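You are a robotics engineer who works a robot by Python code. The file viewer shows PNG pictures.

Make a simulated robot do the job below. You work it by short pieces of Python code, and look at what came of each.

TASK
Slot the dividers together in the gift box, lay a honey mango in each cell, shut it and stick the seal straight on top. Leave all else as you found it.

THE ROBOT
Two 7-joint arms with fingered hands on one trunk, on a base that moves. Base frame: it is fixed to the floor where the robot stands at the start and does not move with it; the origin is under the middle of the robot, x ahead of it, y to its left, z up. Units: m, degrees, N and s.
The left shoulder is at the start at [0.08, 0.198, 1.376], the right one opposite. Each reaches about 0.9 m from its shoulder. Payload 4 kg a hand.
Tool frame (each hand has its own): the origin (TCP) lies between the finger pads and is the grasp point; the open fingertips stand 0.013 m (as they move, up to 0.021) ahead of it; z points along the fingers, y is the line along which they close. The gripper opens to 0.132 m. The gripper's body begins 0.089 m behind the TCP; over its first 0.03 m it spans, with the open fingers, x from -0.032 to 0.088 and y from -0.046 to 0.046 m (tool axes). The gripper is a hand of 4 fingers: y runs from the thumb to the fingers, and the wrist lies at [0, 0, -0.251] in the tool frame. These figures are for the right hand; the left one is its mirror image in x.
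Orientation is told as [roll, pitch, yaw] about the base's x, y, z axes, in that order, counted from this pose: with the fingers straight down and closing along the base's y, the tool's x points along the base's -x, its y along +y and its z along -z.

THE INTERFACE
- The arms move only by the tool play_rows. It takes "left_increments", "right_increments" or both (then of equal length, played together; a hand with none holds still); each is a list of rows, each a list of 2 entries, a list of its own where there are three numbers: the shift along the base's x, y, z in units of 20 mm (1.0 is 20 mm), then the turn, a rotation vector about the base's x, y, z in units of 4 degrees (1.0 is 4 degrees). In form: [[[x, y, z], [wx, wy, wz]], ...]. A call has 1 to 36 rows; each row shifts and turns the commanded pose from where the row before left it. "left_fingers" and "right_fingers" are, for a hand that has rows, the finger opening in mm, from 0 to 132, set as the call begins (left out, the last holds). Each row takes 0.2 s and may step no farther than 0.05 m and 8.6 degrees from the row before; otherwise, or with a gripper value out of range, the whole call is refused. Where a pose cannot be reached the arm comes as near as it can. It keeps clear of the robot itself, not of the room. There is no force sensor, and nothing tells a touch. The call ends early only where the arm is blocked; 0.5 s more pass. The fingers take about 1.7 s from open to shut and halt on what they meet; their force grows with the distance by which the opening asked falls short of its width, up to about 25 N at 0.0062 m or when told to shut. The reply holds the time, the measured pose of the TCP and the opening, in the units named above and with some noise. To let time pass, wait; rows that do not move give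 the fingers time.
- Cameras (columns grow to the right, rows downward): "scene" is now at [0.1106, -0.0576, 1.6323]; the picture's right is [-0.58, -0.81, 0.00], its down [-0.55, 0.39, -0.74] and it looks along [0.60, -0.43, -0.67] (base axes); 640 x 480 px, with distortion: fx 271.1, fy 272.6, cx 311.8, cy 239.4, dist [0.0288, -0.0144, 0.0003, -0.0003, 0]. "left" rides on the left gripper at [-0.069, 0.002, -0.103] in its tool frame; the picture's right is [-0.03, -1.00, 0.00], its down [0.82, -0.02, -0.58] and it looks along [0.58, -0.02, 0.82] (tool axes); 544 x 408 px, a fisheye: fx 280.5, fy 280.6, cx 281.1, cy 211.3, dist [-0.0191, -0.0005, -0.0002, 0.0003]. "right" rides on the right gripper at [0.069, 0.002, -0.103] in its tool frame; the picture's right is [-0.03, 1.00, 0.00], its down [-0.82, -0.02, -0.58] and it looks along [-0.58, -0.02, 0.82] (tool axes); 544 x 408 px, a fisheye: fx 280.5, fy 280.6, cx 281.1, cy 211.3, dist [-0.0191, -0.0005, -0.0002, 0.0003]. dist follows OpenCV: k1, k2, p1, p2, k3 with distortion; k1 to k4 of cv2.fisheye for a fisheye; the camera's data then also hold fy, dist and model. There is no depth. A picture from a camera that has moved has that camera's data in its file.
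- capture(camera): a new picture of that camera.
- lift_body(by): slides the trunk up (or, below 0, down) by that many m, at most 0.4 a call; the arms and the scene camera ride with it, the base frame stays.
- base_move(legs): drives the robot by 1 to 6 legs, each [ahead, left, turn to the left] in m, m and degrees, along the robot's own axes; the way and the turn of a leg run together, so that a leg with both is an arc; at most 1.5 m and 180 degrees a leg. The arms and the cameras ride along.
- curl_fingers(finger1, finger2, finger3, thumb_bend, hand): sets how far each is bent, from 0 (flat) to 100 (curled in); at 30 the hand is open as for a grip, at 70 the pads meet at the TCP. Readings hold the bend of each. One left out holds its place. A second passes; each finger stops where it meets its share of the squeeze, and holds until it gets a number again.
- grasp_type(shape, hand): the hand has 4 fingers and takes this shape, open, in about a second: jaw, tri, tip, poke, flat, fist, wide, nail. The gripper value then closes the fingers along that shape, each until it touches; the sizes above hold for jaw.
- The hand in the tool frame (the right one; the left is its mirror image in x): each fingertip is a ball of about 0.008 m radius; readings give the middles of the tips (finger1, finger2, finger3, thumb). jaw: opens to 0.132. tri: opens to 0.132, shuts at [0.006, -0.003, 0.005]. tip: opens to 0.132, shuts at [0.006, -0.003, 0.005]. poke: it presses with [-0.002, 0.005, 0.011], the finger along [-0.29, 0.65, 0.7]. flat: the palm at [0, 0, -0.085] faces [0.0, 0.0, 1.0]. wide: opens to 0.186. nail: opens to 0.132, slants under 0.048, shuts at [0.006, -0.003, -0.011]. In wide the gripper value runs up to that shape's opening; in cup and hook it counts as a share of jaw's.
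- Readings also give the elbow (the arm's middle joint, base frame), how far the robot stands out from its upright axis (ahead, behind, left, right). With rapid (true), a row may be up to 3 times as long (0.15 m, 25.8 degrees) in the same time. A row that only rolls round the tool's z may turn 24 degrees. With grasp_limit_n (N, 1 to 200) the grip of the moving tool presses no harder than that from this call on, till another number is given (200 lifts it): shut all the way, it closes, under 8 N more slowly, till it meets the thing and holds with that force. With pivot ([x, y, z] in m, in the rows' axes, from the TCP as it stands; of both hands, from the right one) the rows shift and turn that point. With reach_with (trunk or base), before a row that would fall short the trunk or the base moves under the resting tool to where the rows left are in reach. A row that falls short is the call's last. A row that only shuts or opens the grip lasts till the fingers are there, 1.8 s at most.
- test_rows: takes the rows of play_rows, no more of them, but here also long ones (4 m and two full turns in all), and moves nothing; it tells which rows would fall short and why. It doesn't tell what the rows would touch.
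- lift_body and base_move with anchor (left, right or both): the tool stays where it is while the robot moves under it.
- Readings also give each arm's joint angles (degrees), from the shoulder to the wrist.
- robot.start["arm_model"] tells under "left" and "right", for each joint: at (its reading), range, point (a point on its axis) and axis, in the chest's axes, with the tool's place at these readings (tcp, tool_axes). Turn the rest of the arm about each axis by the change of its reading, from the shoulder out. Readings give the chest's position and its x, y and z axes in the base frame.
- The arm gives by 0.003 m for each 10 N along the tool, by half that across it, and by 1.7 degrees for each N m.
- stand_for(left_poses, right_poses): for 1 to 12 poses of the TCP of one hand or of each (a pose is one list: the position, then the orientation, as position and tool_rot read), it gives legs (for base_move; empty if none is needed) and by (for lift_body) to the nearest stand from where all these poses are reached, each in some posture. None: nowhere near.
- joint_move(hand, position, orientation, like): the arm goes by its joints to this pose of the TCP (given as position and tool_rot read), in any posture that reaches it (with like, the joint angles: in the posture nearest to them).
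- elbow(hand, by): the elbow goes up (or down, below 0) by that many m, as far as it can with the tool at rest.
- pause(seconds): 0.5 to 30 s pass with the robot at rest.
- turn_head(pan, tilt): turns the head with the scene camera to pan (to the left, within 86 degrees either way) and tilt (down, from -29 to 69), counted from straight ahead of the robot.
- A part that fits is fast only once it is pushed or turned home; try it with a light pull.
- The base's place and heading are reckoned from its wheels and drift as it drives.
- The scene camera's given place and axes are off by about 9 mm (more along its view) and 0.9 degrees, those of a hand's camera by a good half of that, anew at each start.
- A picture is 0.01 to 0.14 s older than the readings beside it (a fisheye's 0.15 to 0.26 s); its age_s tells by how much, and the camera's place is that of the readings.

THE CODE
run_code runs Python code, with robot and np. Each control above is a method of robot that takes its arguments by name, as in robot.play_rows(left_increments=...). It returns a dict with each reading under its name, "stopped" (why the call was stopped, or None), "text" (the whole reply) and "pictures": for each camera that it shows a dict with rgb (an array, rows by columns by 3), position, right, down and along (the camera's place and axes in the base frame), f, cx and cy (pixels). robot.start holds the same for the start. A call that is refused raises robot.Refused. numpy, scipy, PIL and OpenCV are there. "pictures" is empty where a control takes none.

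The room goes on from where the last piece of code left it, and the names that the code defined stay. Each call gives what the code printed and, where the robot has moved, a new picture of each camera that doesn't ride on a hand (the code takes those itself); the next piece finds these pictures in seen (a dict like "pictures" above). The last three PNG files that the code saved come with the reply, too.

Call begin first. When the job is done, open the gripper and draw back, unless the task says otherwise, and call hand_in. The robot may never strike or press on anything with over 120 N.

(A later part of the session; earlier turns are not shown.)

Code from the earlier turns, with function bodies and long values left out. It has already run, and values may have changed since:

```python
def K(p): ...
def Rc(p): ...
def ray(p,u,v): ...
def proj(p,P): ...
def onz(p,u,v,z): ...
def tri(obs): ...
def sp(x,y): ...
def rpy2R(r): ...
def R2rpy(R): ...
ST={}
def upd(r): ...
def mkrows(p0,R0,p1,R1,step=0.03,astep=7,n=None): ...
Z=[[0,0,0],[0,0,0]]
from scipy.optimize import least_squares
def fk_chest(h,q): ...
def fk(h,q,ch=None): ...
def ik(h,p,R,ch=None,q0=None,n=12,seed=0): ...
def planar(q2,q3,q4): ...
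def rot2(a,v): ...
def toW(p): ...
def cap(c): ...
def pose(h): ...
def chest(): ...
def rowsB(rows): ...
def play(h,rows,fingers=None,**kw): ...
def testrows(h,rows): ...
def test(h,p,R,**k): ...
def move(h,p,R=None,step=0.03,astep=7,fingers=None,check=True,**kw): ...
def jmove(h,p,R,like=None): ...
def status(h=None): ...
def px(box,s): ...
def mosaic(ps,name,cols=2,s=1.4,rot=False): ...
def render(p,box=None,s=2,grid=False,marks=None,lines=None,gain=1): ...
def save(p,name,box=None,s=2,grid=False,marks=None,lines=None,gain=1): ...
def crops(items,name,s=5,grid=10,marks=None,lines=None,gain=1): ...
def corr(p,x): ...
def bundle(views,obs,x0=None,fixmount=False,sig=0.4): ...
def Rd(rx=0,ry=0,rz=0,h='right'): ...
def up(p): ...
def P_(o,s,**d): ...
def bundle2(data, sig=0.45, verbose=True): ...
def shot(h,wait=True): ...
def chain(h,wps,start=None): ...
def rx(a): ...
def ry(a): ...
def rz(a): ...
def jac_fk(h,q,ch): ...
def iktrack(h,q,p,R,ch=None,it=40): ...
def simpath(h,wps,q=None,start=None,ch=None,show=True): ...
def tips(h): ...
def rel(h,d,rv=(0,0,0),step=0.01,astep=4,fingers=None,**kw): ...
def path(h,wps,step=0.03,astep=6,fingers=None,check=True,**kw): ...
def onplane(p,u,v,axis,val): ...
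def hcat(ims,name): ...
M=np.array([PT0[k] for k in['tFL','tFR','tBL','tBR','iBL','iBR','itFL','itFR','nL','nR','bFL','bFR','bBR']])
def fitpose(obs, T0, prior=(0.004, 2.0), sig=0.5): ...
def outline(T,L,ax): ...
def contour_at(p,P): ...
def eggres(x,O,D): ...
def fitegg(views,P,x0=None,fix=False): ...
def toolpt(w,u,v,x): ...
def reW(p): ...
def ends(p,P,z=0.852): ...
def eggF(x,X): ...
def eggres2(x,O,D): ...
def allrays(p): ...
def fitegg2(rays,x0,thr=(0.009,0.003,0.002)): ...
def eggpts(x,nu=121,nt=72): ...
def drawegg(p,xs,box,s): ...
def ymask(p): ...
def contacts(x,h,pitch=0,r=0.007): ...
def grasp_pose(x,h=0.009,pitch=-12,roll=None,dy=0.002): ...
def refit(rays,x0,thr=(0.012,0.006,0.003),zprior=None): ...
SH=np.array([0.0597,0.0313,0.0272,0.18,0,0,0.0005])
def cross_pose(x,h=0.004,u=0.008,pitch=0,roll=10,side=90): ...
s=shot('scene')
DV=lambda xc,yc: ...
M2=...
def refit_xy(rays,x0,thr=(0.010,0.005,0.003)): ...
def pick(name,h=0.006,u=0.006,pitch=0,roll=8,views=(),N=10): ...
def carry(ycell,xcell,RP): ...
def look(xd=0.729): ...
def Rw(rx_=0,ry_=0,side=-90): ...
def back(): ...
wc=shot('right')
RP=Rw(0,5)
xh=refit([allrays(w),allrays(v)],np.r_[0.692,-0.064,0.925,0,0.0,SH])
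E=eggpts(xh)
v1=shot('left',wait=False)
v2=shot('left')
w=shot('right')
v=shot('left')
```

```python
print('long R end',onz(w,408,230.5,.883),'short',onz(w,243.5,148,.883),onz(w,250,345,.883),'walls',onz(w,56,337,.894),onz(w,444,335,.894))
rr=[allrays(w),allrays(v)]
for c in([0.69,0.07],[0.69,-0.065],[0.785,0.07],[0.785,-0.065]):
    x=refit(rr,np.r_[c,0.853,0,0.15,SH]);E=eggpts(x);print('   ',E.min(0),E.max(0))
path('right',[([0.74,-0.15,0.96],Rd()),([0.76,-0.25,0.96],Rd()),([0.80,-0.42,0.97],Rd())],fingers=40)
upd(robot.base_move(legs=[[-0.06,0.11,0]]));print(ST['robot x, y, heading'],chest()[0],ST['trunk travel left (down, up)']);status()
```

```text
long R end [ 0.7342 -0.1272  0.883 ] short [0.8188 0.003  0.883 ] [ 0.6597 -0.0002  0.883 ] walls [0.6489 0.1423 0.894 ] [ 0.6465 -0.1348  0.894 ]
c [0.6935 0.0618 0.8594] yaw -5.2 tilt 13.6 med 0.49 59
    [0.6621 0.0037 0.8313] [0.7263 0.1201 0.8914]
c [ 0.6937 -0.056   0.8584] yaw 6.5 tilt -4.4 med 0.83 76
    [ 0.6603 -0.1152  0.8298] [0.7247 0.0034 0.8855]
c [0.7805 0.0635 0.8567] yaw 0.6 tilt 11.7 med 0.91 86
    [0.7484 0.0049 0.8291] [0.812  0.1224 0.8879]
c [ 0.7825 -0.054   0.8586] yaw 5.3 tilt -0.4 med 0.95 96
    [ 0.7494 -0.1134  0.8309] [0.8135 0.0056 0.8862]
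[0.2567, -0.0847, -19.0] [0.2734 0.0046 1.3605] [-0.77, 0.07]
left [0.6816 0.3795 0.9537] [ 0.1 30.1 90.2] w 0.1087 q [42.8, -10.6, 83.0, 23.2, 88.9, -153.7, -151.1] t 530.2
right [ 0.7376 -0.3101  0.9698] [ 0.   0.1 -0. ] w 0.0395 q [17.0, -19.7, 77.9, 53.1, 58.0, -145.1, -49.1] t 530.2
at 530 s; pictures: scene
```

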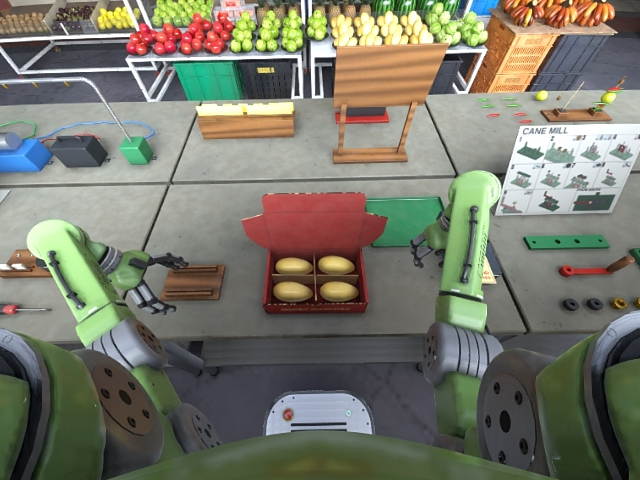

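```python
upd(robot.lift_body(by=0.06));print(chest()[0]);status()
RLh=rx(-75)@Rd(0,0,90,'left');RRh=rx(75)@Rd(0,0,-90)
wl=[([0.72,0.36,1.02],rx(-30)@Rd(0,0,0,'left')),([0.76,0.30,1.02],rx(-50)@Rd(0,0,90,'left')),([0.86,0.25,1.005],RLh),([0.86,0.18,1.005],RLh),([0.80,0.17,1.005],RLh),([0.78,0.12,1.005],RLh)]
print(testrows('left',chain('left',wl)));simpath('left',wl)
wr=[([0.76,-0.32,1.02],rx(40)@Rd(0,0,-90)),([0.86,-0.25,1.005],RRh),([0.86,-0.175,1.005],RRh),([0.80,-0.165,1.005],RRh),([0.78,-0.115,1.005],RRh)]
print(testrows('right',chain('right',wr)));simpath('right',wr)
```

```text
[0.2739 0.003  1.4174]
left [0.6821 0.3779 1.0138] [ 0.2 30.  90.2] w 0.1087 q [42.8, -10.8, 83.6, 22.8, 89.0, -153.9, -151.0] t 531.5
right [ 0.7373 -0.311   1.0292] [0.1 0.2 0. ] w 0.0395 q [17.0, -20.1, 79.1, 52.3, 58.0, -145.0, -49.2] t 531.5
left hand would fall short: row 9, 10 (row 9: the arm is stretched; short by 0.031 m and 6.0 degrees; another posture of the arm reaches the last pose; with reach_with the robot looks for a place from which the rows are in reach)
   [0.72 0.36 1.02] [  38.   -5.   79.   21.   87. -150.  -59.] err 0.0000 marg 11
   [0.76 0.3  1.02] [  35.   10.   62.   15.  106. -152.   36.] err 0.0000 marg 9
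   [0.86  0.25  1.005] [  30.   55.   -8.   22.  116. -140.   23.] err 0.0290 marg 18
   [0.86  0.18  1.005] [  24.   54.   -9.   23.  115. -132.   20.] err 0.0073 marg 17
   [0.8   0.17  1.005] [  25.   26.    9.   47.  129. -146.   43.] err 0.0000 marg 18
   [0.78  0.12  1.005] [  21.   15.   15.   57.  127. -140.   45.] err 0.0000 marg 24
right hand would fall short: row 6, 7 (row 6: the arm is stretched; short by 0.032 m and 9.0 degrees; another posture of the arm reaches the last pose; with reach_with the robot looks for a place from which the rows are in reach)
   [ 0.76 -0.32  1.02] [  35.    8.   66.   17.   96. -149.   33.] err 0.0000 marg 13
   [ 0.86  -0.25   1.005] [  31.   66.  -18.   14.  110. -135.   13.] err 0.0327 marg 8
   [ 0.86  -0.175  1.005] [  24.   53.   -9.   24.  115. -133.   20.] err 0.0091 marg 17
   [ 0.8   -0.165  1.005] [  26.   26.    9.   46.  129. -146.   43.] err 0.0000 marg 18
   [ 0.78  -0.115  1.005] [  21.   15.   15.   56.  127. -140.   44.] err 0.0000 marg 24
at 531 s; pictures: scene
```

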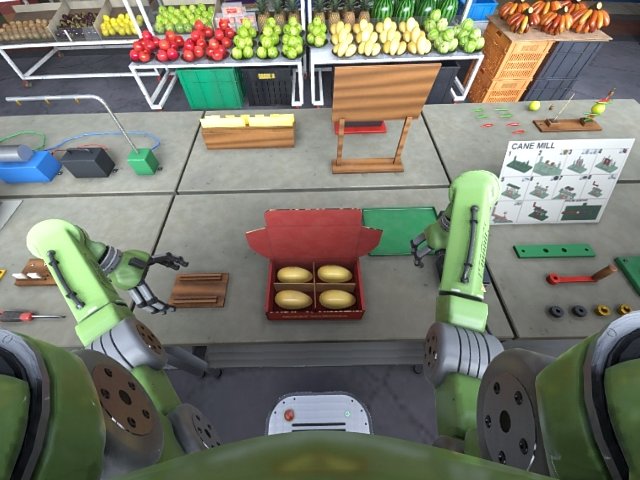

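```python
RLh=rx(-70)@Rd(0,0,90,'left');RRh=rx(70)@Rd(0,0,-90)
path('left',[([0.70,0.36,1.02],rx(-30)@Rd(0,0,0,'left')),([0.73,0.32,1.04],rx(-55)@Rd(0,0,90,'left'))],fingers=60)
path('right',[([0.73,-0.32,1.04],rx(50)@Rd(0,0,-90))],fingers=60)
upd(robot.base_move(legs=[[0.05,0,0]]));upd(robot.lift_body(by=-0.04));print(chest()[0])
path('left',[([0.78,0.28,1.005],RLh)]);path('right',[([0.78,-0.275,1.005],RRh)])
status()
v=shot('left');w=shot('right');s=shot('scene')
save(v,'l.png',None,2.2,20,marks=M2,gain=1.3);save(w,'r.png',None,2.2,20,marks=M2,gain=1.3)
save(s,'s.png',(220,190,420,350),6,10,marks=M2)
```

```text
[0.3234 0.0025 1.372 ]
Traceback (most recent call last):
  File "code92", line 6, in <module>
    path('left',[([0.78,0.28,1.005],RLh)]);path('right',[([0.78,-0.275,1.005],RRh)])
    ~~~~^^^^^^^^^^^^^^^^^^^^^^^^^^^^^^^^^^
  File "code31", line 6, in path
    if 'every row is in reach' not in t: raise RuntimeError(t)
                                         ^^^^^^^^^^^^^^^^^^^^^
RuntimeError: left hand would fall short: row 1 (row 1: joint 4, 6 at its end (1 is at the shoulder); short by 0.036 m and 13.0 degrees; the last pose is in reach with the trunk moved by 0.05 m; with reach_with the robot looks for a place from which the rows are in reach)
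at 545 s; pictures: scene
```

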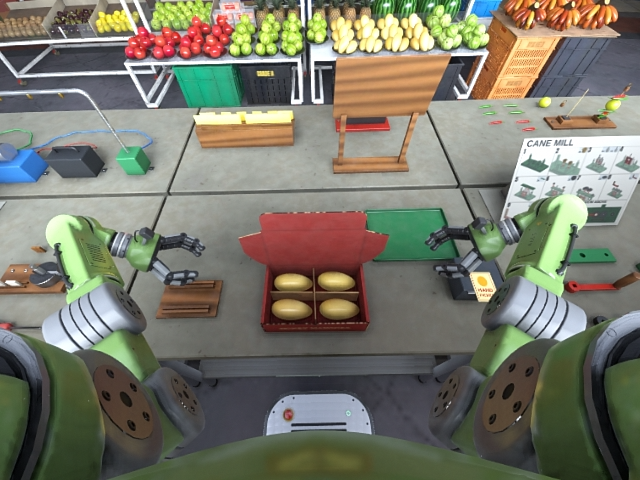

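```python
RLh=rx(-55)@Rd(0,0,90,'left');RRh=rx(55)@Rd(0,0,-90)
path('left',[([0.78,0.28,1.0],RLh)]);path('right',[([0.78,-0.275,1.0],RRh)])
status()
v=shot('left');w=shot('right');s=shot('scene')
save(v,'l.png',None,2.2,20,marks=M2,gain=1.3);save(w,'r.png',None,2.2,20,marks=M2,gain=1.3)
save(s,'s.png',(220,190,420,350),6,10,marks=M2)
```

```text
left [0.7804 0.2799 1.0011] [ -0.3 -55.3 -89.6] w 0.0604 q [37.2, -0.3, 78.6, 8.2, 119.4, -161.5, 45.7] t 546.5
right [ 0.7795 -0.2746  0.9992] [ -0.3  55.1 -90.2] w 0.0588 q [37.2, -0.2, 79.4, 6.8, 117.8, -160.2, 43.8] t 546.5
at 548 s; pictures: scene, l.png, r.png, s.png
```

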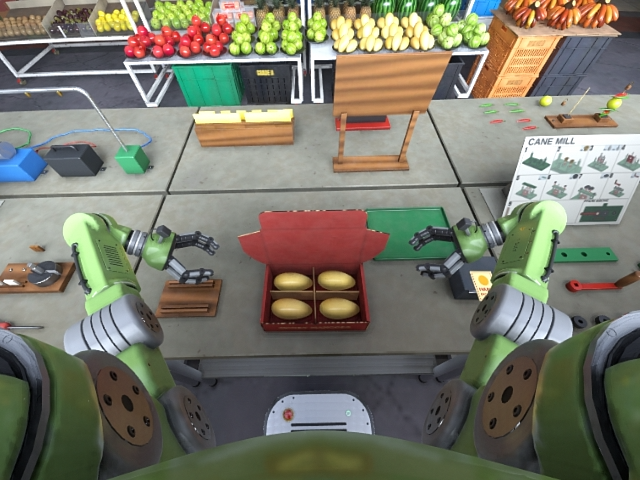

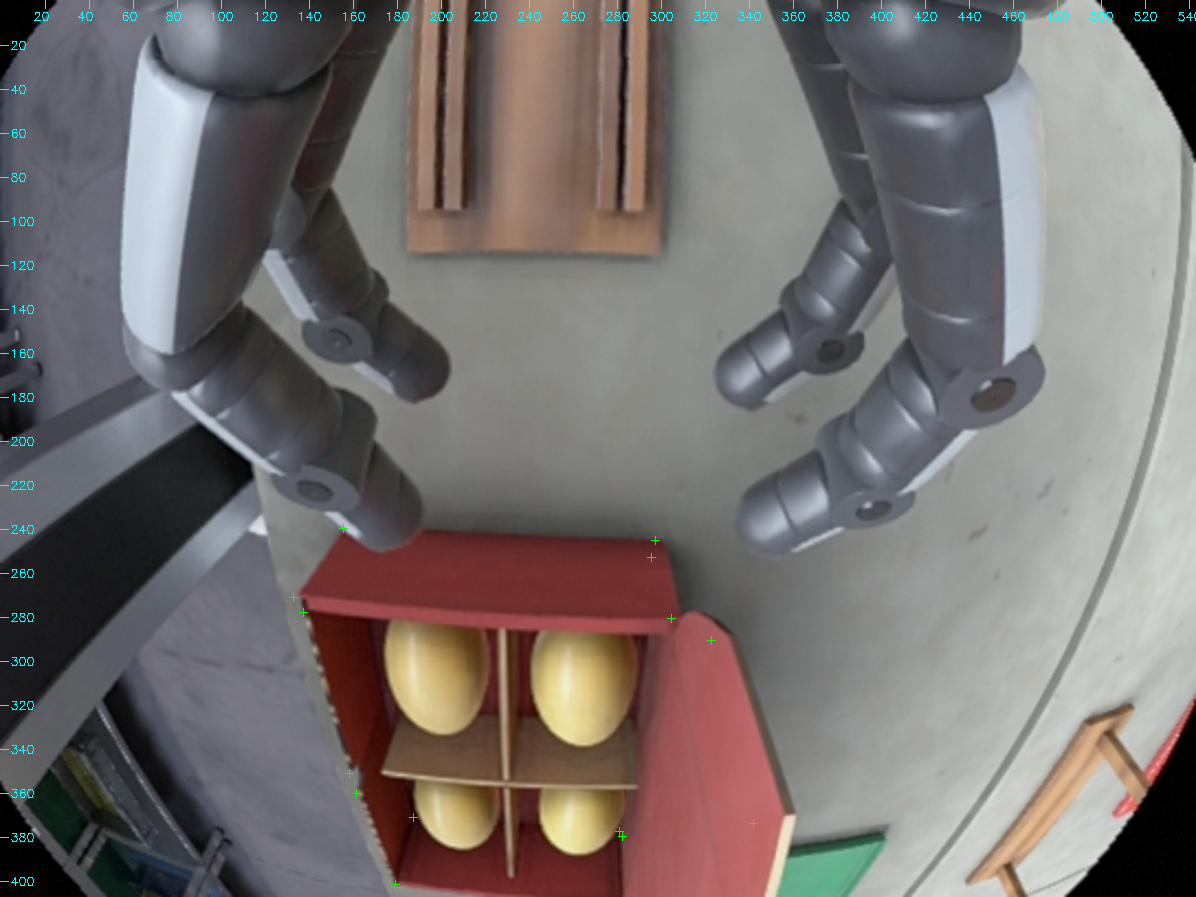

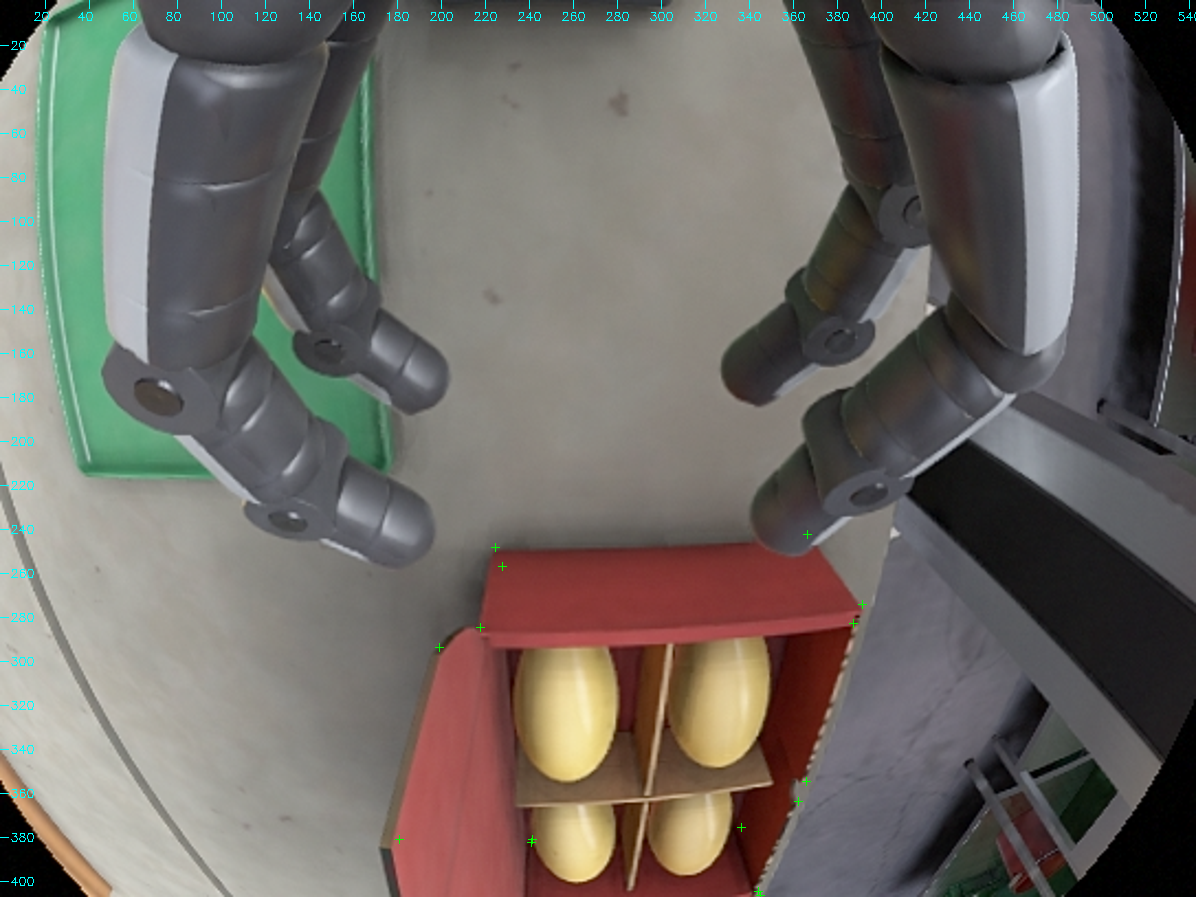

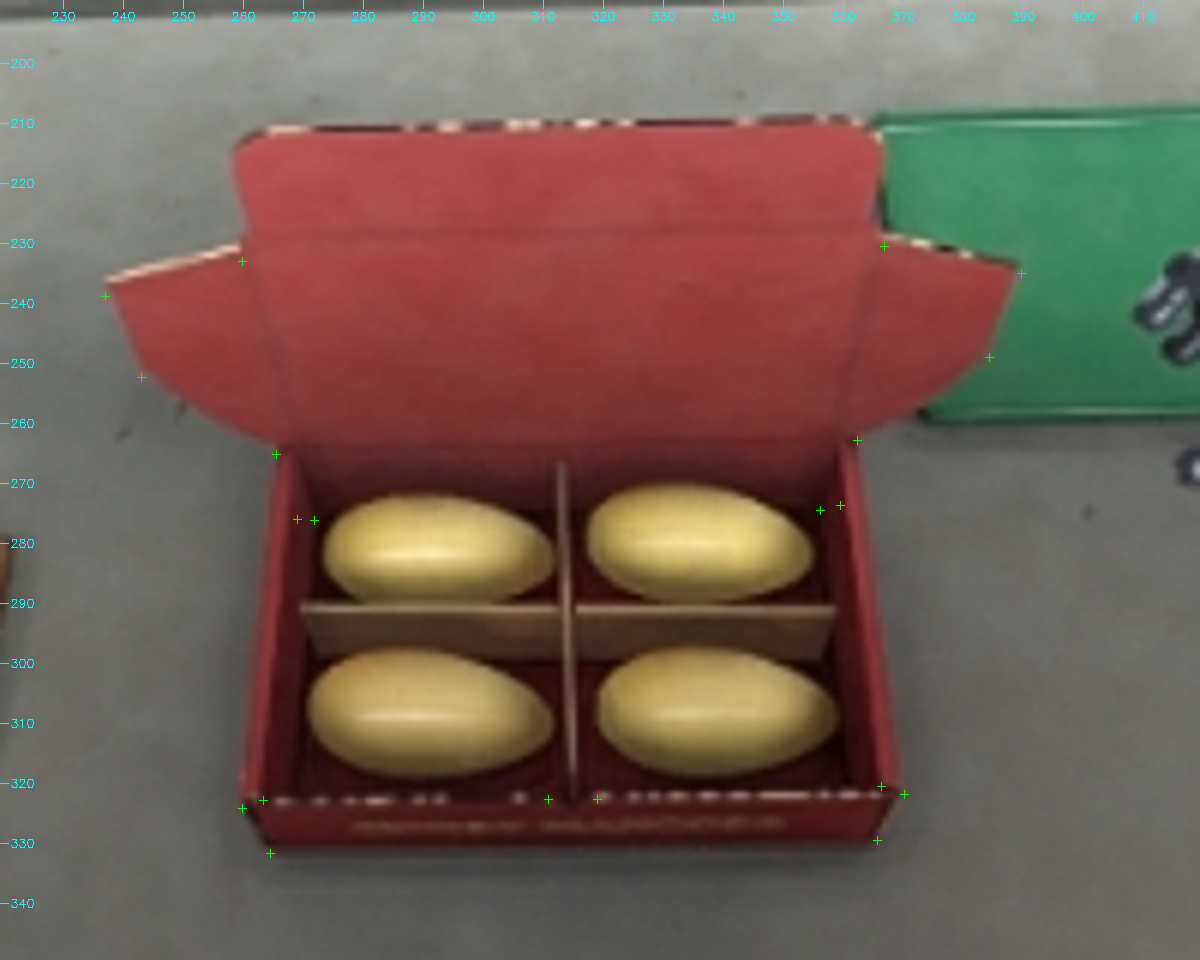

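```python
BX=dict(x=0.822,y=0.003,yaw=0.,lid=91.,aL=0.,aR=0.,aT=0.)
ZH=0.895;LL=0.175;YW=0.1365;DT=0.062
def b2w(B,P): return np.atleast_2d(P)@rz(B['yaw']).T+[B['x'],B['y'],0]
def lidpt(B,s,y,n):  # s along lid from hinge, n toward the inner face
    t=np.radians(B['lid']);e=np.array([-np.cos(t),0,np.sin(t)]);m=np.array([-np.sin(t),0,-np.cos(t)])
    return b2w(B,np.array([0,y,ZH])+s*e+n*m)[0]
def dustpt(B,side,s,r,n=0):
    a=np.radians(B['aL' if side>0 else 'aR']);return lidpt(B,s,side*(YW+r*np.cos(a)+n*np.sin(a)),r*np.sin(a)-n*np.cos(a))
def tuckpt(B,y,r,n=0):
    a=np.radians(B['aT']);return lidpt(B,LL+r*np.cos(a)+n*np.sin(a),y,r*np.sin(a)-n*np.cos(a))
DUST=[(0.003,0),(0.008,0.014),(0.022,0.033),(0.045,0.05),(0.076,0.063),(0.144,0.063),(0.167,0)]
def bpt(B,k):
    if k[0]=='f':
        s,r={'0':(0.167,0),'1':(0.144,0.063),'2':(0.076,0.063)}[k[2]];return dustpt(B,1 if k[1]=='L' else -1,s,r)
    if k in('lidL','lidR'): return lidpt(B,LL,YW*(1 if k[3]=='L' else -1),0)
    if k in('tkL','tkR'): return tuckpt(B,0.125*(1 if k[2]=='L' else -1),DT)
    T=dict(tFL=(-.1795,.1478,.894),tFR=(-.1795,-.1478,.894),tBL=(0,.1478,.894),tBR=(0,-.1478,.894),bFL=(-.179,.1475,.821),bFR=(-.179,-.1475,.821),bBL=(0,.1475,.821),bBR=(0,-.1475,.821),itFL=(-.176,.138,.894),itFR=(-.176,-.138,.894))
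    return b2w(B,T[k])[0]
def blines(B):
    L=[[bpt(B,k) for k in['tBL','tFL','tFR','tBR']],[bpt(B,k) for k in['bBL','bFL','bFR','bBR']],[lidpt(B,0,YW,0),lidpt(B,LL,YW,0),lidpt(B,LL,-YW,0),lidpt(B,0,-YW,0)]]
    L+=[[dustpt(B,sd,s,r) for s,r in DUST] for sd in(1,-1)]
    L.append([tuckpt(B,y,r) for y,r in[(.134,0),(.134,DT-.008),(.126,DT),(-.126,DT),(-.134,DT-.008),(-.134,0)]])
    return L
def fitbox(obs,keys,B=None):
    B=dict(B or BX)
    def f(x):
        b=dict(B);b.update(zip(keys,x))
        return np.concatenate([proj(v,bpt(b,k))[0]-uv for v,o in obs for k,uv in o.items()])
    s=least_squares(f,[B[k] for k in keys],loss='soft_l1',x_scale=[.001 if k in'xy' else 1 for k in keys])
    B.update(zip(keys,map(float,s.x)));print({k:round(v,4) for k,v in B.items()},'res',s.fun.round(1));return B
BX=fitbox([(v,P_((0,0),2.2,tFL=(301,595),tBL=(680,610),bBL=(667,541),fL1=(789,815),fL2=(732,636),itFR=(400,882))),
(w,P_((0,0),2.2,tFR=(861,613),tBR=(482,633),bBR=(495,550),fR1=(386,848),fR2=(441,655))),
(s,P_((220,190),6,fL1=(108,281),fR1=(1019,263),tFL=(243,797),tFR=(901,792),bFL=(268,848),bFR=(875,840)))],['x','y','yaw','lid','aL','aR'])
save(s,'s.png',(220,190,420,350),6,10,lines=blines(BX))
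hcat([render(v,(120,220,380,408),3,20,lines=blines(BX),gain=1.3),render(w,(160,220,420,408),3,20,lines=blines(BX),gain=1.3)],'a.png')
```

```text
{'x': 0.8244, 'y': 0.0044, 'yaw': -0.7171, 'lid': 92.2319, 'aL': 3.3357, 'aR': 3.0784, 'aT': 0.0} res [-0.5 -1.6  0.5  3.3 -1.1 -1.4  0.6 -0.2 -1.2 -0.6 -1.6 -0.4 -0.5 -1.7 -1.  -0.8 -0.5 -0.2  0.4 -3.2 -0.4 -0.7 -0.6 -0.2 -0.5  0.8 -1.2  0.3 -0.7  0.1 -0.8
 -0.5 -0.4 -0. ]
at 548 s; pictures: s.png, a.png
```

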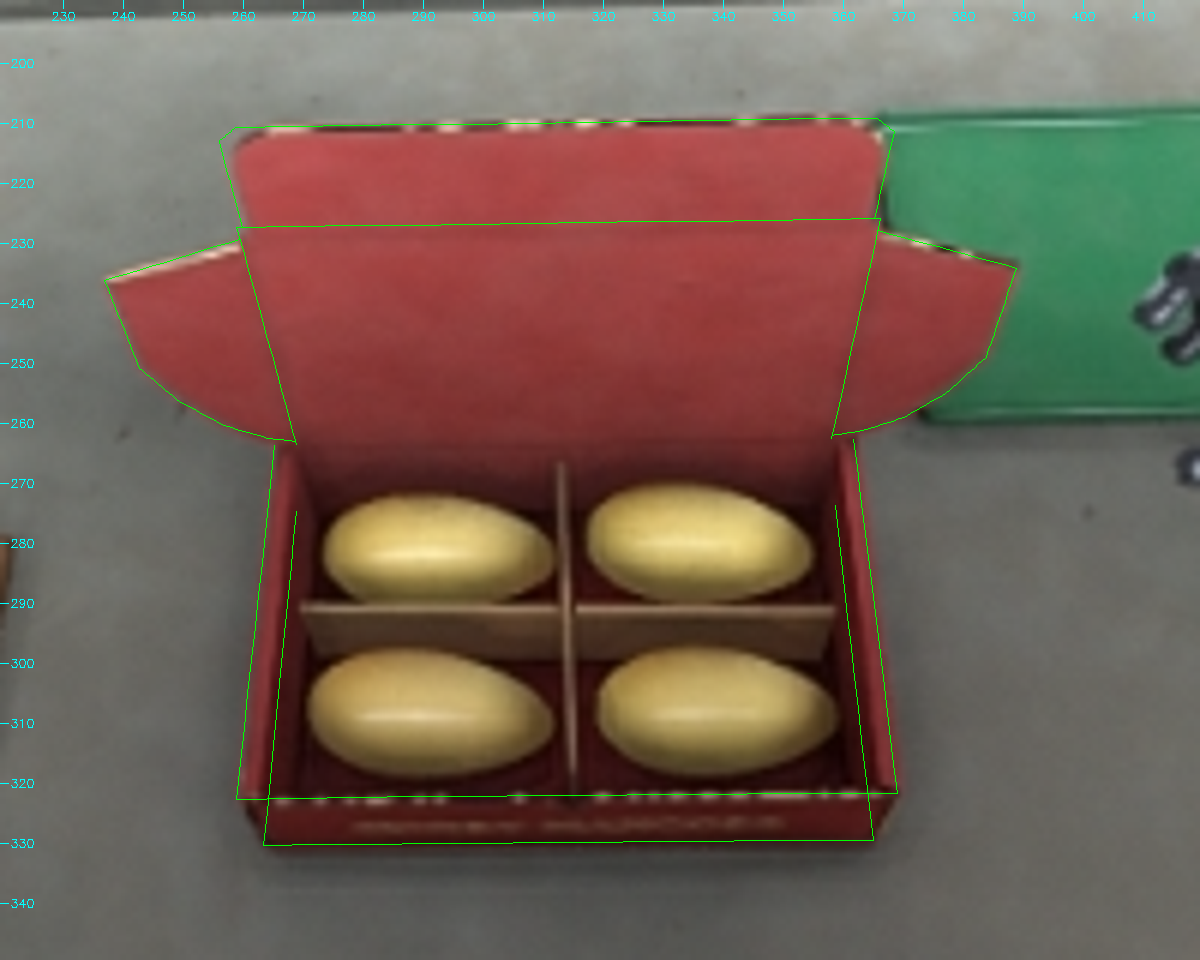

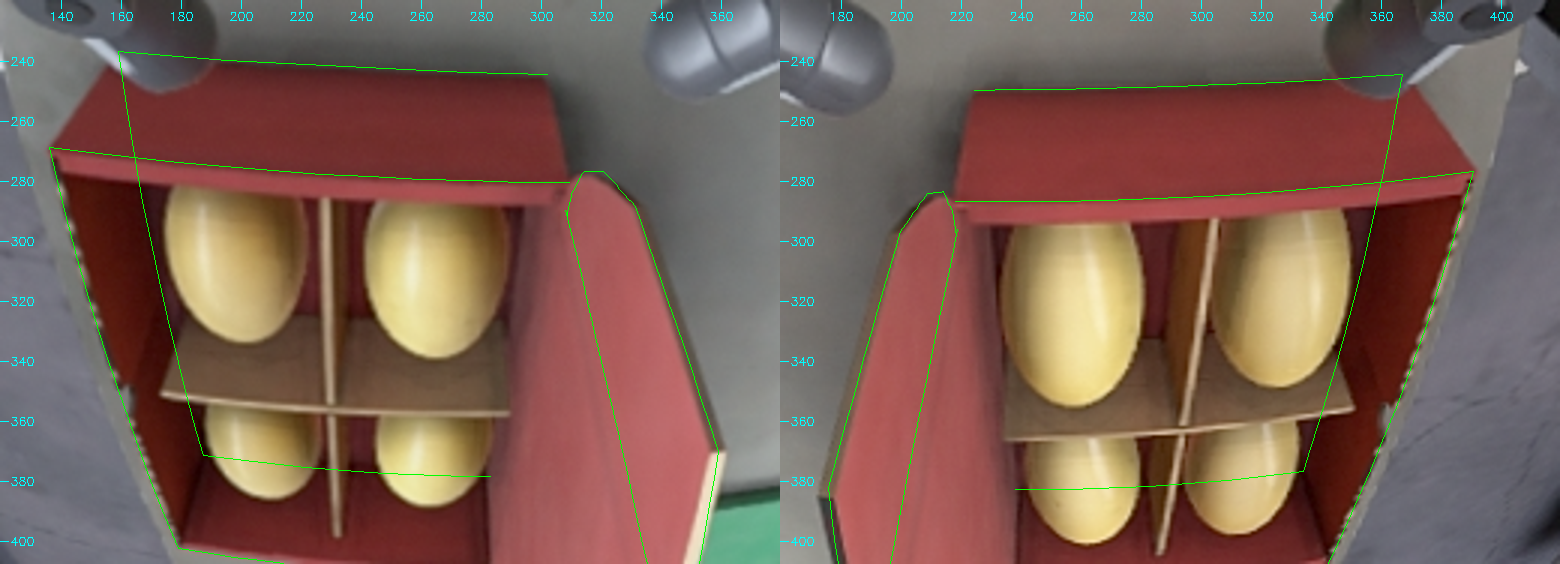

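```python
LL=0.173;DT=0.064;YW=0.135
DUST=[(0.003,0),(0.008,0.015),(0.022,0.034),(0.045,0.051),(0.076,0.0645),(0.144,0.0645),(0.166,0)]
from matplotlib.path import Path as MPath
def handsph(h,op):
    yt=op/2+8 if op>0 else 7;I=lambda a:np.interp(yt,[7,28,54.5,74],a)
    J=np.array([[yt,5,8],[I([23,43,65,74]),I([-6,-8,-13,-13]),9],[I([37,50.5,59.4,58.3]),I([-40,-43.5,-49.6,-48]),10.5],[25,-85,11]])
    C=np.vstack([np.linspace(J[i],J[i+1],n) for i,n in enumerate([4,7,7])])
    S=[[sx*18,sy*c[0],c[1],c[2]] for sx in(1,-1) for sy in(1,-1) for c in C]
    S+=[[x,y,z,15] for x in(-20,0,20) for y in(-31,-10,10,31) for z in(-100,-123)]
    cs=1 if h=='right' else -1
    S+=[[cs*x,0,z,14] for x in(45,60,74) for z in(-100,-112)]
    S+=[[0,0,z,r] for z,r in[(-150,32),(-180,34),(-215,45),(-251,52)]]
    return np.array(S)/1000
def platedist(C,o,e1,e2,poly):
    n=np.cross(e1,e2);d=C-o;uv=np.stack([d@e1,d@e2],1);hh=d@n;poly=np.array(poly)
    ins=MPath(poly).contains_points(uv);best=np.full(len(C),9.)
    for a,b in zip(poly,np.roll(poly,-1,0)):
        t=np.clip((uv-a)@(b-a)/((b-a)@(b-a)),0,1);best=np.minimum(best,np.linalg.norm(uv-a-t[:,None]*(b-a),axis=1))
    best[ins]=0;return np.hypot(best,hh)-0.0015
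def plates(B):
    U=lambda a,b:(a-b)/np.linalg.norm(a-b);P={}
    o=lidpt(B,0,0,0);P['lid']=(o,U(lidpt(B,1,0,0),o),U(lidpt(B,0,1,0),o),[(0,-YW),(LL,-YW),(LL,YW),(0,YW)])
    for sd,n in((1,'dL'),(-1,'dR')):
        o=dustpt(B,sd,0,0);P[n]=(o,U(dustpt(B,sd,1,0),o),U(dustpt(B,sd,0,1),o),DUST)
    o=tuckpt(B,0,0);P['tuck']=(o,U(tuckpt(B,1,0),o),U(tuckpt(B,0,1),o),[(-.13,0),(.13,0),(.13,DT),(-.13,DT)])
    ex,ey,ez=rz(B['yaw']).T
    for sd,n in((1,'wL'),(-1,'wR')):
        for yy,nn in((.1395,''),(.1463,'o')): P[n+nn]=(b2w(B,(0,sd*yy,.821))[0],-ex,ez,[(0,0),(.179,0),(.179,.0715),(0,.0715)])
    P['wF']=(b2w(B,(-.1775,0,.821))[0],ey,ez,[(-.147,0),(.147,0),(.147,.0715),(-.147,.0715)])
    return P
def clear(h,p,R,op,B,only=None):
    S=handsph(h,op);C=S[:,:3]@R.T+p
    out={k:float((platedist(C,*pl)-S[:,3]).min()) for k,pl in plates(B).items() if only is None or k in only}
    if only is None: out['table']=float((C[:,2]-S[:,3]).min()-0.821)
    return out
def touch(h,p,dirn,R,op,B,name,maxd=0.12):
    # slide from p+maxd*dirn towards p until touching
    for d in np.arange(maxd,-0.03,-0.001):
        if clear(h,p+d*dirn,R,op,B,[name])[name]<=0: return p+d*dirn
def dustway(h,al,R,B,s=0.112,r=0.043):
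    sd=1 if h=='left' else -1;b=dict(B);b['aL' if sd>0 else 'aR']=al
    p=dustpt(b,sd,s,r);n=dustpt(b,sd,s,r,1)-p
    P=touch(h,p,n,R,0,b,'dL' if sd>0 else 'dR',0.08)
    return P,{k:round(v,3) for k,v in clear(h,P,R,0,b).items() if v<0.02}
WL={}
for al in(-10,0,15,30,45,60,75,90,100,110,120,130):
    WL[al],c=dustway('left',al,RLh,BX);print(al,WL[al],c)
```

```text
Traceback (most recent call last):
  File "code95", line 4, in <module>
    from matplotlib.path import Path as MPath
ModuleNotFoundError: No module named 'matplotlib'
at 548 s; pictures: none, as the robot has not moved
```

```python
def handsph(h,op):
    yt=op/2+8 if op>0 else 7;I=lambda a:np.interp(yt,[7,28,54.5,74],a)
    J=np.array([[yt,5,8],[I([23,43,65,74]),I([-6,-8,-13,-13]),9],[I([37,50.5,59.4,58.3]),I([-40,-43.5,-49.6,-48]),10.5],[25,-85,11]])
    C=np.vstack([np.linspace(J[i],J[i+1],n) for i,n in enumerate([4,7,7])])
    S=[[sx*18,sy*c[0],c[1],c[2]] for sx in(1,-1) for sy in(1,-1) for c in C]
    S+=[[x,y,z,15] for x in(-20,0,20) for y in(-31,-10,10,31) for z in(-100,-123)]
    cs=1 if h=='right' else -1
    S+=[[cs*x,0,z,14] for x in(45,60,74) for z in(-100,-112)]
    S+=[[0,0,z,r] for z,r in[(-150,32),(-180,34),(-215,45),(-251,52)]]
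    return np.array(S)/1000
def platedist(C,o,e1,e2,poly):
    n=np.cross(e1,e2);d=C-o;uv=np.stack([d@e1,d@e2],1);hh=d@n;poly=np.array(poly)
    best=np.full(len(C),9.);sg=[]
    for a,b in zip(poly,np.roll(poly,-1,0)):
        t=np.clip((uv-a)@(b-a)/((b-a)@(b-a)),0,1);best=np.minimum(best,np.linalg.norm(uv-a-t[:,None]*(b-a),axis=1))
        sg.append((b-a)[0]*(uv-a)[:,1]-(b-a)[1]*(uv-a)[:,0])
    sg=np.array(sg);best[(sg>=0).all(0)|(sg<=0).all(0)]=0;return np.hypot(best,hh)-0.0015
def plates(B):
    U=lambda a,b:(a-b)/np.linalg.norm(a-b);P={}
    o=lidpt(B,0,0,0);P['lid']=(o,U(lidpt(B,1,0,0),o),U(lidpt(B,0,1,0),o),[(0,-YW),(LL,-YW),(LL,YW),(0,YW)])
    for sd,n in((1,'dL'),(-1,'dR')):
        o=dustpt(B,sd,0,0);P[n]=(o,U(dustpt(B,sd,1,0),o),U(dustpt(B,sd,0,1),o),DUST)
    o=tuckpt(B,0,0);P['tuck']=(o,U(tuckpt(B,1,0),o),U(tuckpt(B,0,1),o),[(-.13,0),(.13,0),(.13,DT),(-.13,DT)])
    ex,ey,ez=rz(B['yaw']).T
    for sd,n in((1,'wL'),(-1,'wR')):
        for yy,nn in((.1395,''),(.1463,'o')): P[n+nn]=(b2w(B,(0,sd*yy,.821))[0],-ex,ez,[(0,0),(.179,0),(.179,.0715),(0,.0715)])
    P['wF']=(b2w(B,(-.1775,0,.821))[0],ey,ez,[(-.147,0),(.147,0),(.147,.0715),(-.147,.0715)])
    return P
def clear(h,p,R,op,B,only=None):
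    S=handsph(h,op);C=S[:,:3]@R.T+p
    out={k:float((platedist(C,*pl)-S[:,3]).min()) for k,pl in plates(B).items() if only is None or k in only}
    if only is None: out['table']=float((C[:,2]-S[:,3]).min()-0.821)
    return out
def near(h,p,R,op,B,thr=0.02): return {k:round(v,3) for k,v in clear(h,np.array(p),R,op,B).items() if v<thr}
def touch(h,p,dirn,R,op,B,name,maxd=0.12):
    S=handsph(h,op);pl=plates(B)[name];C0=S[:,:3]@R.T+p
    for d in np.arange(maxd,-0.04,-0.001):
        if (platedist(C0+d*dirn,*pl)-S[:,3]).min()<=0: return p+d*dirn
def dustway(h,al,R,B,s=0.112,r=0.043):
    sd=1 if h=='left' else -1;b=dict(B);b['aL' if sd>0 else 'aR']=al
    p=dustpt(b,sd,s,r);n=dustpt(b,sd,s,r,1)-p
    P=touch(h,p,n,R,0,b,'dL' if sd>0 else 'dR',0.08)
    return P,near(h,P,R,0,b)
WL={}
for al in(-10,0,15,30,45,60,75,90,100,110,120,130):
    WL[al],c=dustway('left',al,RLh,BX);print(al,WL[al],c)
```

```text
-10 [0.8905 0.1717 1.0046] {'dL': -0.001}
0 [0.8799 0.1817 1.005 ] {'dL': -0.001}
15 [0.8595 0.1911 1.0058] {'dL': -0.0}
30 [0.839  0.1935 1.0066] {'dL': -0.0}
45 [0.8226 0.1918 1.0072] {'dL': -0.0}
60 [0.8073 0.1845 1.0078] {'dL': -0.0}
75 [0.7958 0.1751 1.0083] {'dL': -0.0}
90 [0.7878 0.1639 1.0086] {'lid': 0.017, 'dL': -0.0}
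100 [0.7842 0.1561 1.0087] {'lid': 0.016, 'dL': -0.001}
110 [0.7816 0.1487 1.0088] {'lid': 0.015, 'dL': -0.0}
120 [0.7802 0.141  1.0089] {'lid': 0.012, 'dL': -0.0}
130 [0.7795 0.1338 1.0089] {'lid': 0.01, 'dL': -0.001}
at 548 s; pictures: none, as the robot has not moved
```

```python
play('left',[Z],fingers=0,grasp_limit_n=15);play('right',[Z],fingers=0,grasp_limit_n=15)
path('left',[([0.885,0.245,1.005],RLh),([0.89,0.185,1.005],RLh)],step=0.02)
path('left',[(WL[a],RLh) for a in(0,15,30,45)],step=0.006)
status('left')
s=shot('scene');v=shot('left')
b=dict(BX,aL=45)
hcat([render(s,(220,190,420,350),4.5,10,lines=blines(b)),render(v,(100,150,420,408),2.6,20,lines=blines(b),gain=1.3)],'a.png')
```

```text
left [0.8236 0.1942 1.0084] [  0.4 -54.9 -90.3] w 0.0 q [25.4, -4.7, 75.1, 22.4, 112.2, -146.7, 46.0] t 560.1
at 561 s; pictures: scene, a.png
```

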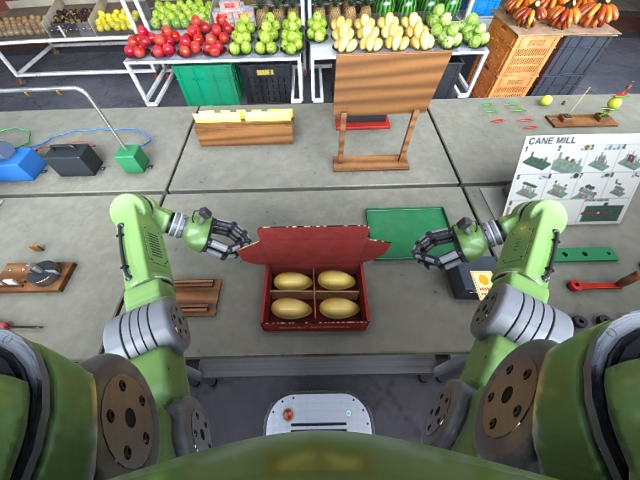

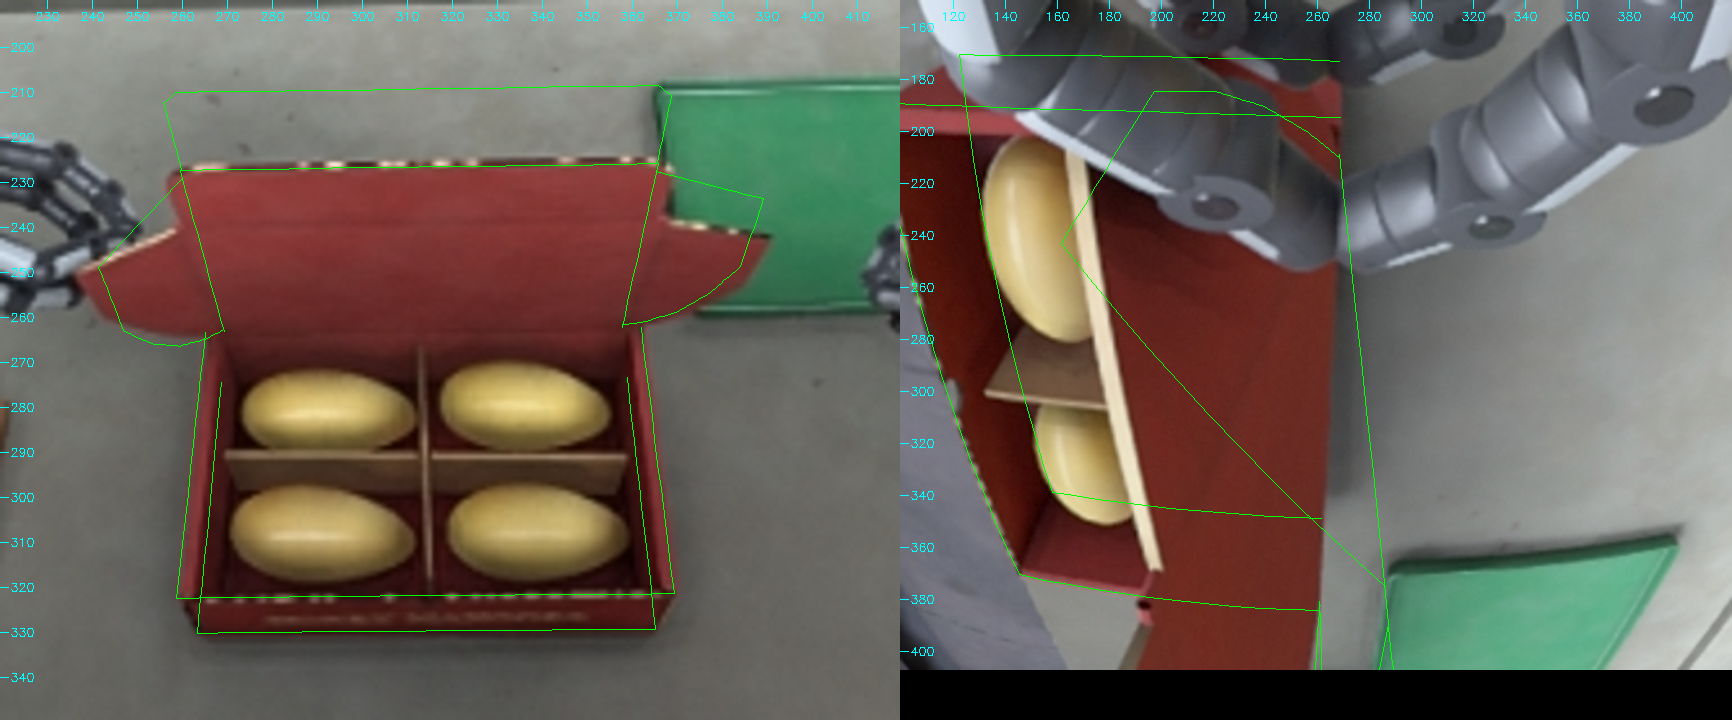

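```python
f=px((220,190),4.5)
b1=fitbox([(s,dict(fL1=f(76,270),fL0=f(177,230),fR1=f(772,236),fR0=f(672,222),tkL=f(182,169),tkR=f(655,157))),(v,dict(fL0=px((100,150),2.6)(1155-900,570)))],['lid','aL','aR','aT'])
path('left',[(WL[a],RLh) for a in(30,15,0)]+[([0.89,0.2,1.005],RLh)],step=0.008)
s=shot('scene');v=shot('left')
hcat([render(s,(220,190,420,350),4.5,10,lines=blines(BX)),render(v,(0,150,320,408),2.6,20,lines=blines(BX),gain=1.3)],'a.png')
```

```text
{'x': 0.8244, 'y': 0.0044, 'yaw': -0.7171, 'lid': 80.5056, 'aL': 13.4453, 'aR': -0.7747, 'aT': -2.1168} res [-0.5  0.1 -0.3 -0.4 -1.   0.1 -2.   0.  -3.  -0.8  2.4  0.4  0.2 -1.2]
at 565 s; pictures: scene, a.png
```

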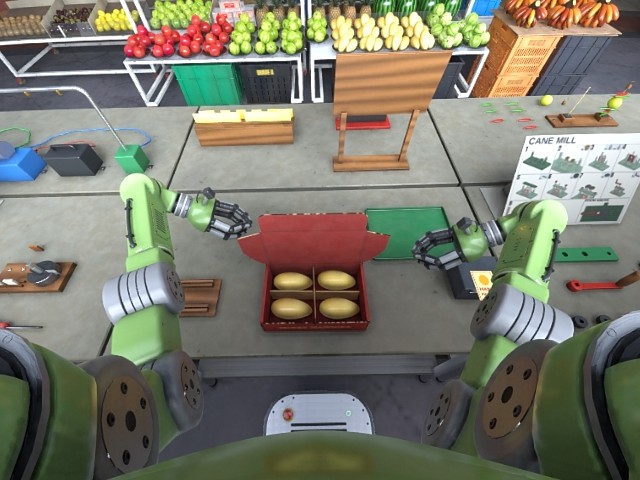

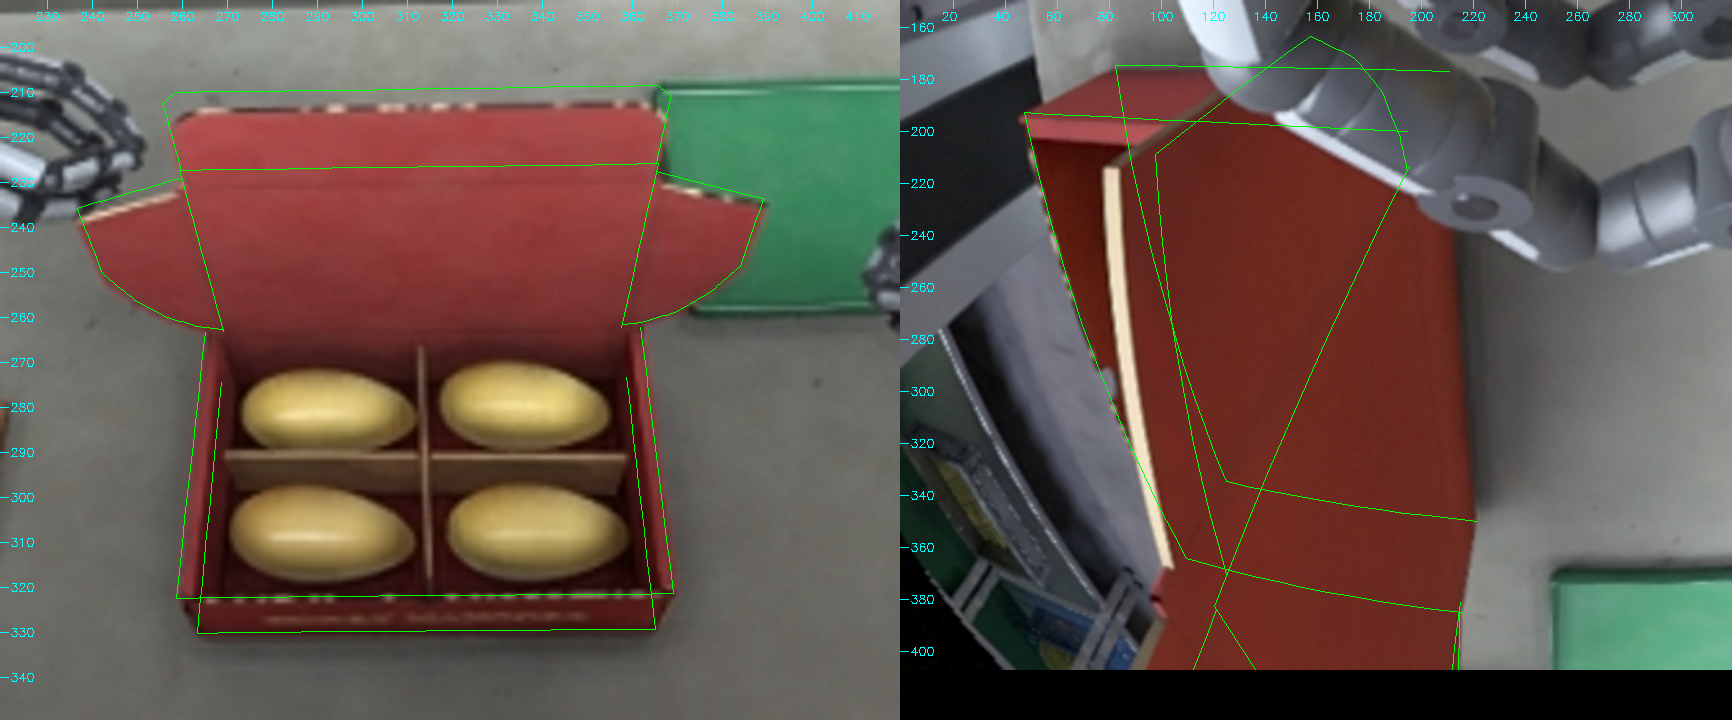

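```python
BX.update(lid=89.,aL=3.,aR=0.)
RRb=rz(-65)@RRh;RLb=rz(65)@RLh
def bracept(h,R,B,y,s=0.135,ang=91):
    b=dict(B,lid=ang);p=lidpt(b,s,y,0);n=lidpt(b,s,y,1)-p
    P=touch(h,p,n,R,0,b,'lid',0.08);return P,near(h,P,R,0,b)
PB,c=bracept('right',RRb,BX,-0.02);print(PB,c)
wr=[([0.74,-0.20,1.02],rz(-20)@RRh),([0.75,-0.05,1.04],RRb),(PB,RRb)]
print(testrows('right',chain('right',wr)));simpath('right',wr)
for p,R in wr: print(near('right',p,R,0,BX,0.04))
```

```text
[ 0.8015 -0.0153  1.0304] {'lid': -0.0, 'tuck': 0.01}
right hand would fall short: row 1 (row 1: the arm would meet the robot's body; short by 0.007 m and 2.0 degrees; another posture of the arm reaches the last pose; with reach_with the robot looks for a place from which the rows are in reach)
   [ 0.74 -0.2   1.02] [  37.  -43.   86.   57.  112. -142.   55.] err 0.0000 marg 9
   [ 0.75 -0.05  1.04] [-19. -53.  45. 122.  25. -70. 103.] err 0.0000 marg 12
   [ 0.8015 -0.0153  1.0304] [-23. -40.  45. 111.  22. -72. 108.] err 0.0000 marg 26
{}
{}
{'lid': -0.005, 'tuck': 0.006}
at 565 s; pictures: scene
```

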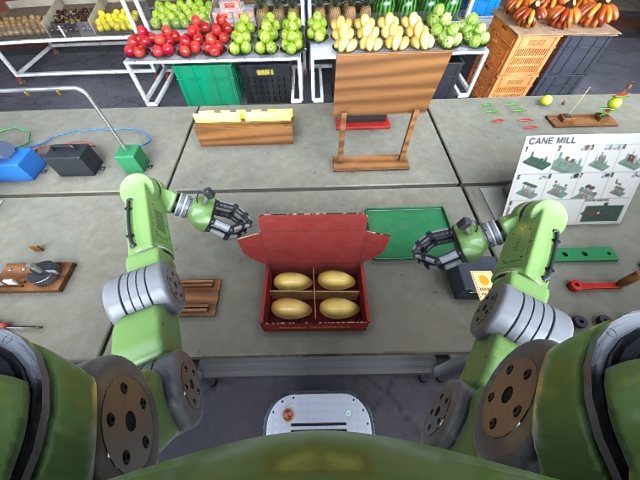

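```python
RRb=rz(-15)@RRh;RLb=rz(15)@RLh
PB,c=bracept('right',RRb,BX,-0.01,s=0.115,ang=91);print(PB,c)
wr=[([0.765,-0.20,1.005],RRh),([0.762,-0.03,1.01],RRb),(PB,RRb)]
for p,R in wr: print(near('right',p,R,0,BX,0.04))
path('right',wr[:2],step=0.02);path('right',wr[2:],step=0.005);status('right')
b=dict(BX,lid=90.5)
WL={al:dustway('left',al,RLh,b)[0] for al in range(0,141,10)}
path('left',[(WL[a],RLh) for a in range(0,61,10)],step=0.006)
s=shot('scene');v=shot('left')
b['aL']=60
hcat([render(s,(220,190,420,350),4.5,10,lines=blines(b)),render(v,(100,150,420,408),2.6,20,lines=blines(b),gain=1.3)],'a.png')
```

```text
[ 0.7853 -0.0051  1.0107] {'lid': -0.001, 'tuck': 0.009}
{'dR': 0.017}
{'lid': 0.017, 'dR': 0.035, 'tuck': 0.023}
{'lid': -0.006, 'dR': 0.019, 'tuck': 0.005}
Traceback (most recent call last):
  File "code100", line 6, in <module>
    path('right',wr[:2],step=0.02);path('right',wr[2:],step=0.005);status('right')
    ~~~~^^^^^^^^^^^^^^^^^^^^^^^^^^
  File "code31", line 6, in path
    if 'every row is in reach' not in t: raise RuntimeError(t)
                                         ^^^^^^^^^^^^^^^^^^^^^
RuntimeError: right hand would fall short: row 3 (row 3: the arm would meet the robot's body; short by 0.061 m and 6.0 degrees; another posture of the arm reaches the last pose; with reach_with the robot looks for a place from which the rows are in reach)
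at 565 s; pictures: scene
```

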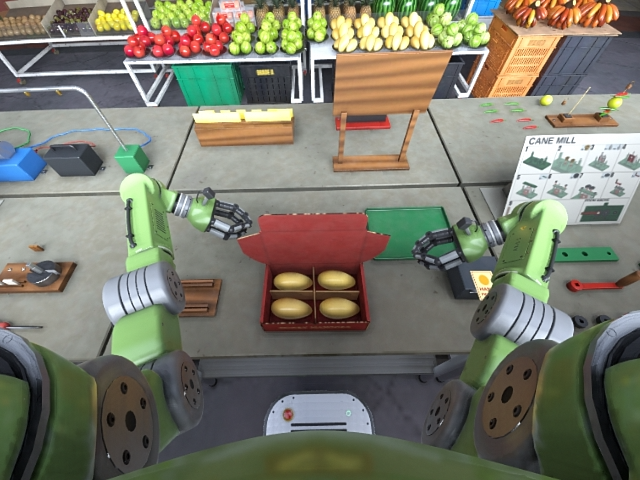

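```python
upd(robot.base_move(legs=[[-0.05,0,0]],anchor='both'));print(chest()[0]);status()
RRb=rz(-10)@RRh;RLb=rz(10)@RLh
PB,c=bracept('right',RRb,BX,-0.01,s=0.115,ang=91);print(PB,c)
wr=[([0.765,-0.20,1.005],RRh),([0.762,-0.03,1.01],RRb),(PB,RRb)]
for p,R in wr: print(near('right',p,R,0,BX,0.04))
path('right',wr[:2],step=0.02);path('right',wr[2:],step=0.005);status('right')
b=dict(BX,lid=90.5)
WL={al:dustway('left',al,RLh,b)[0] for al in range(0,141,10)}
path('left',[(WL[a],RLh) for a in range(0,61,10)],step=0.006)
s=shot('scene');v=shot('left')
b['aL']=60
hcat([render(s,(220,190,420,350),4.5,10,lines=blines(b)),render(v,(100,150,420,408),2.6,20,lines=blines(b),gain=1.3)],'a.png')
```

```text
[0.2759 0.0024 1.3624]
left [0.8907 0.198  1.0027] [ -0.5 -55.2 -89.4] w 0.0 q [20.9, 37.3, 33.8, 14.2, 100.1, -131.3, 31.8] t 566.8
right [ 0.7787 -0.2756  0.9987] [  0.   55.2 -89.8] w 0.0 q [34.0, 13.2, 64.3, 9.0, 113.6, -153.6, 40.6] t 566.8
[ 0.7823 -0.0051  1.0108] {'lid': -0.0, 'dR': 0.017, 'tuck': 0.009}
{'dR': 0.017}
{'lid': 0.014, 'dR': 0.027, 'tuck': 0.021}
{'lid': -0.006, 'dR': 0.012, 'tuck': 0.003}
right [ 0.7816 -0.0039  1.0073] [   0.1   54.8 -100.2] w 0.0 q [1.7, -26.0, 80.9, 44.0, 88.0, -106.9, 46.0] t 571.8
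at 577 s; pictures: scene, a.png
```

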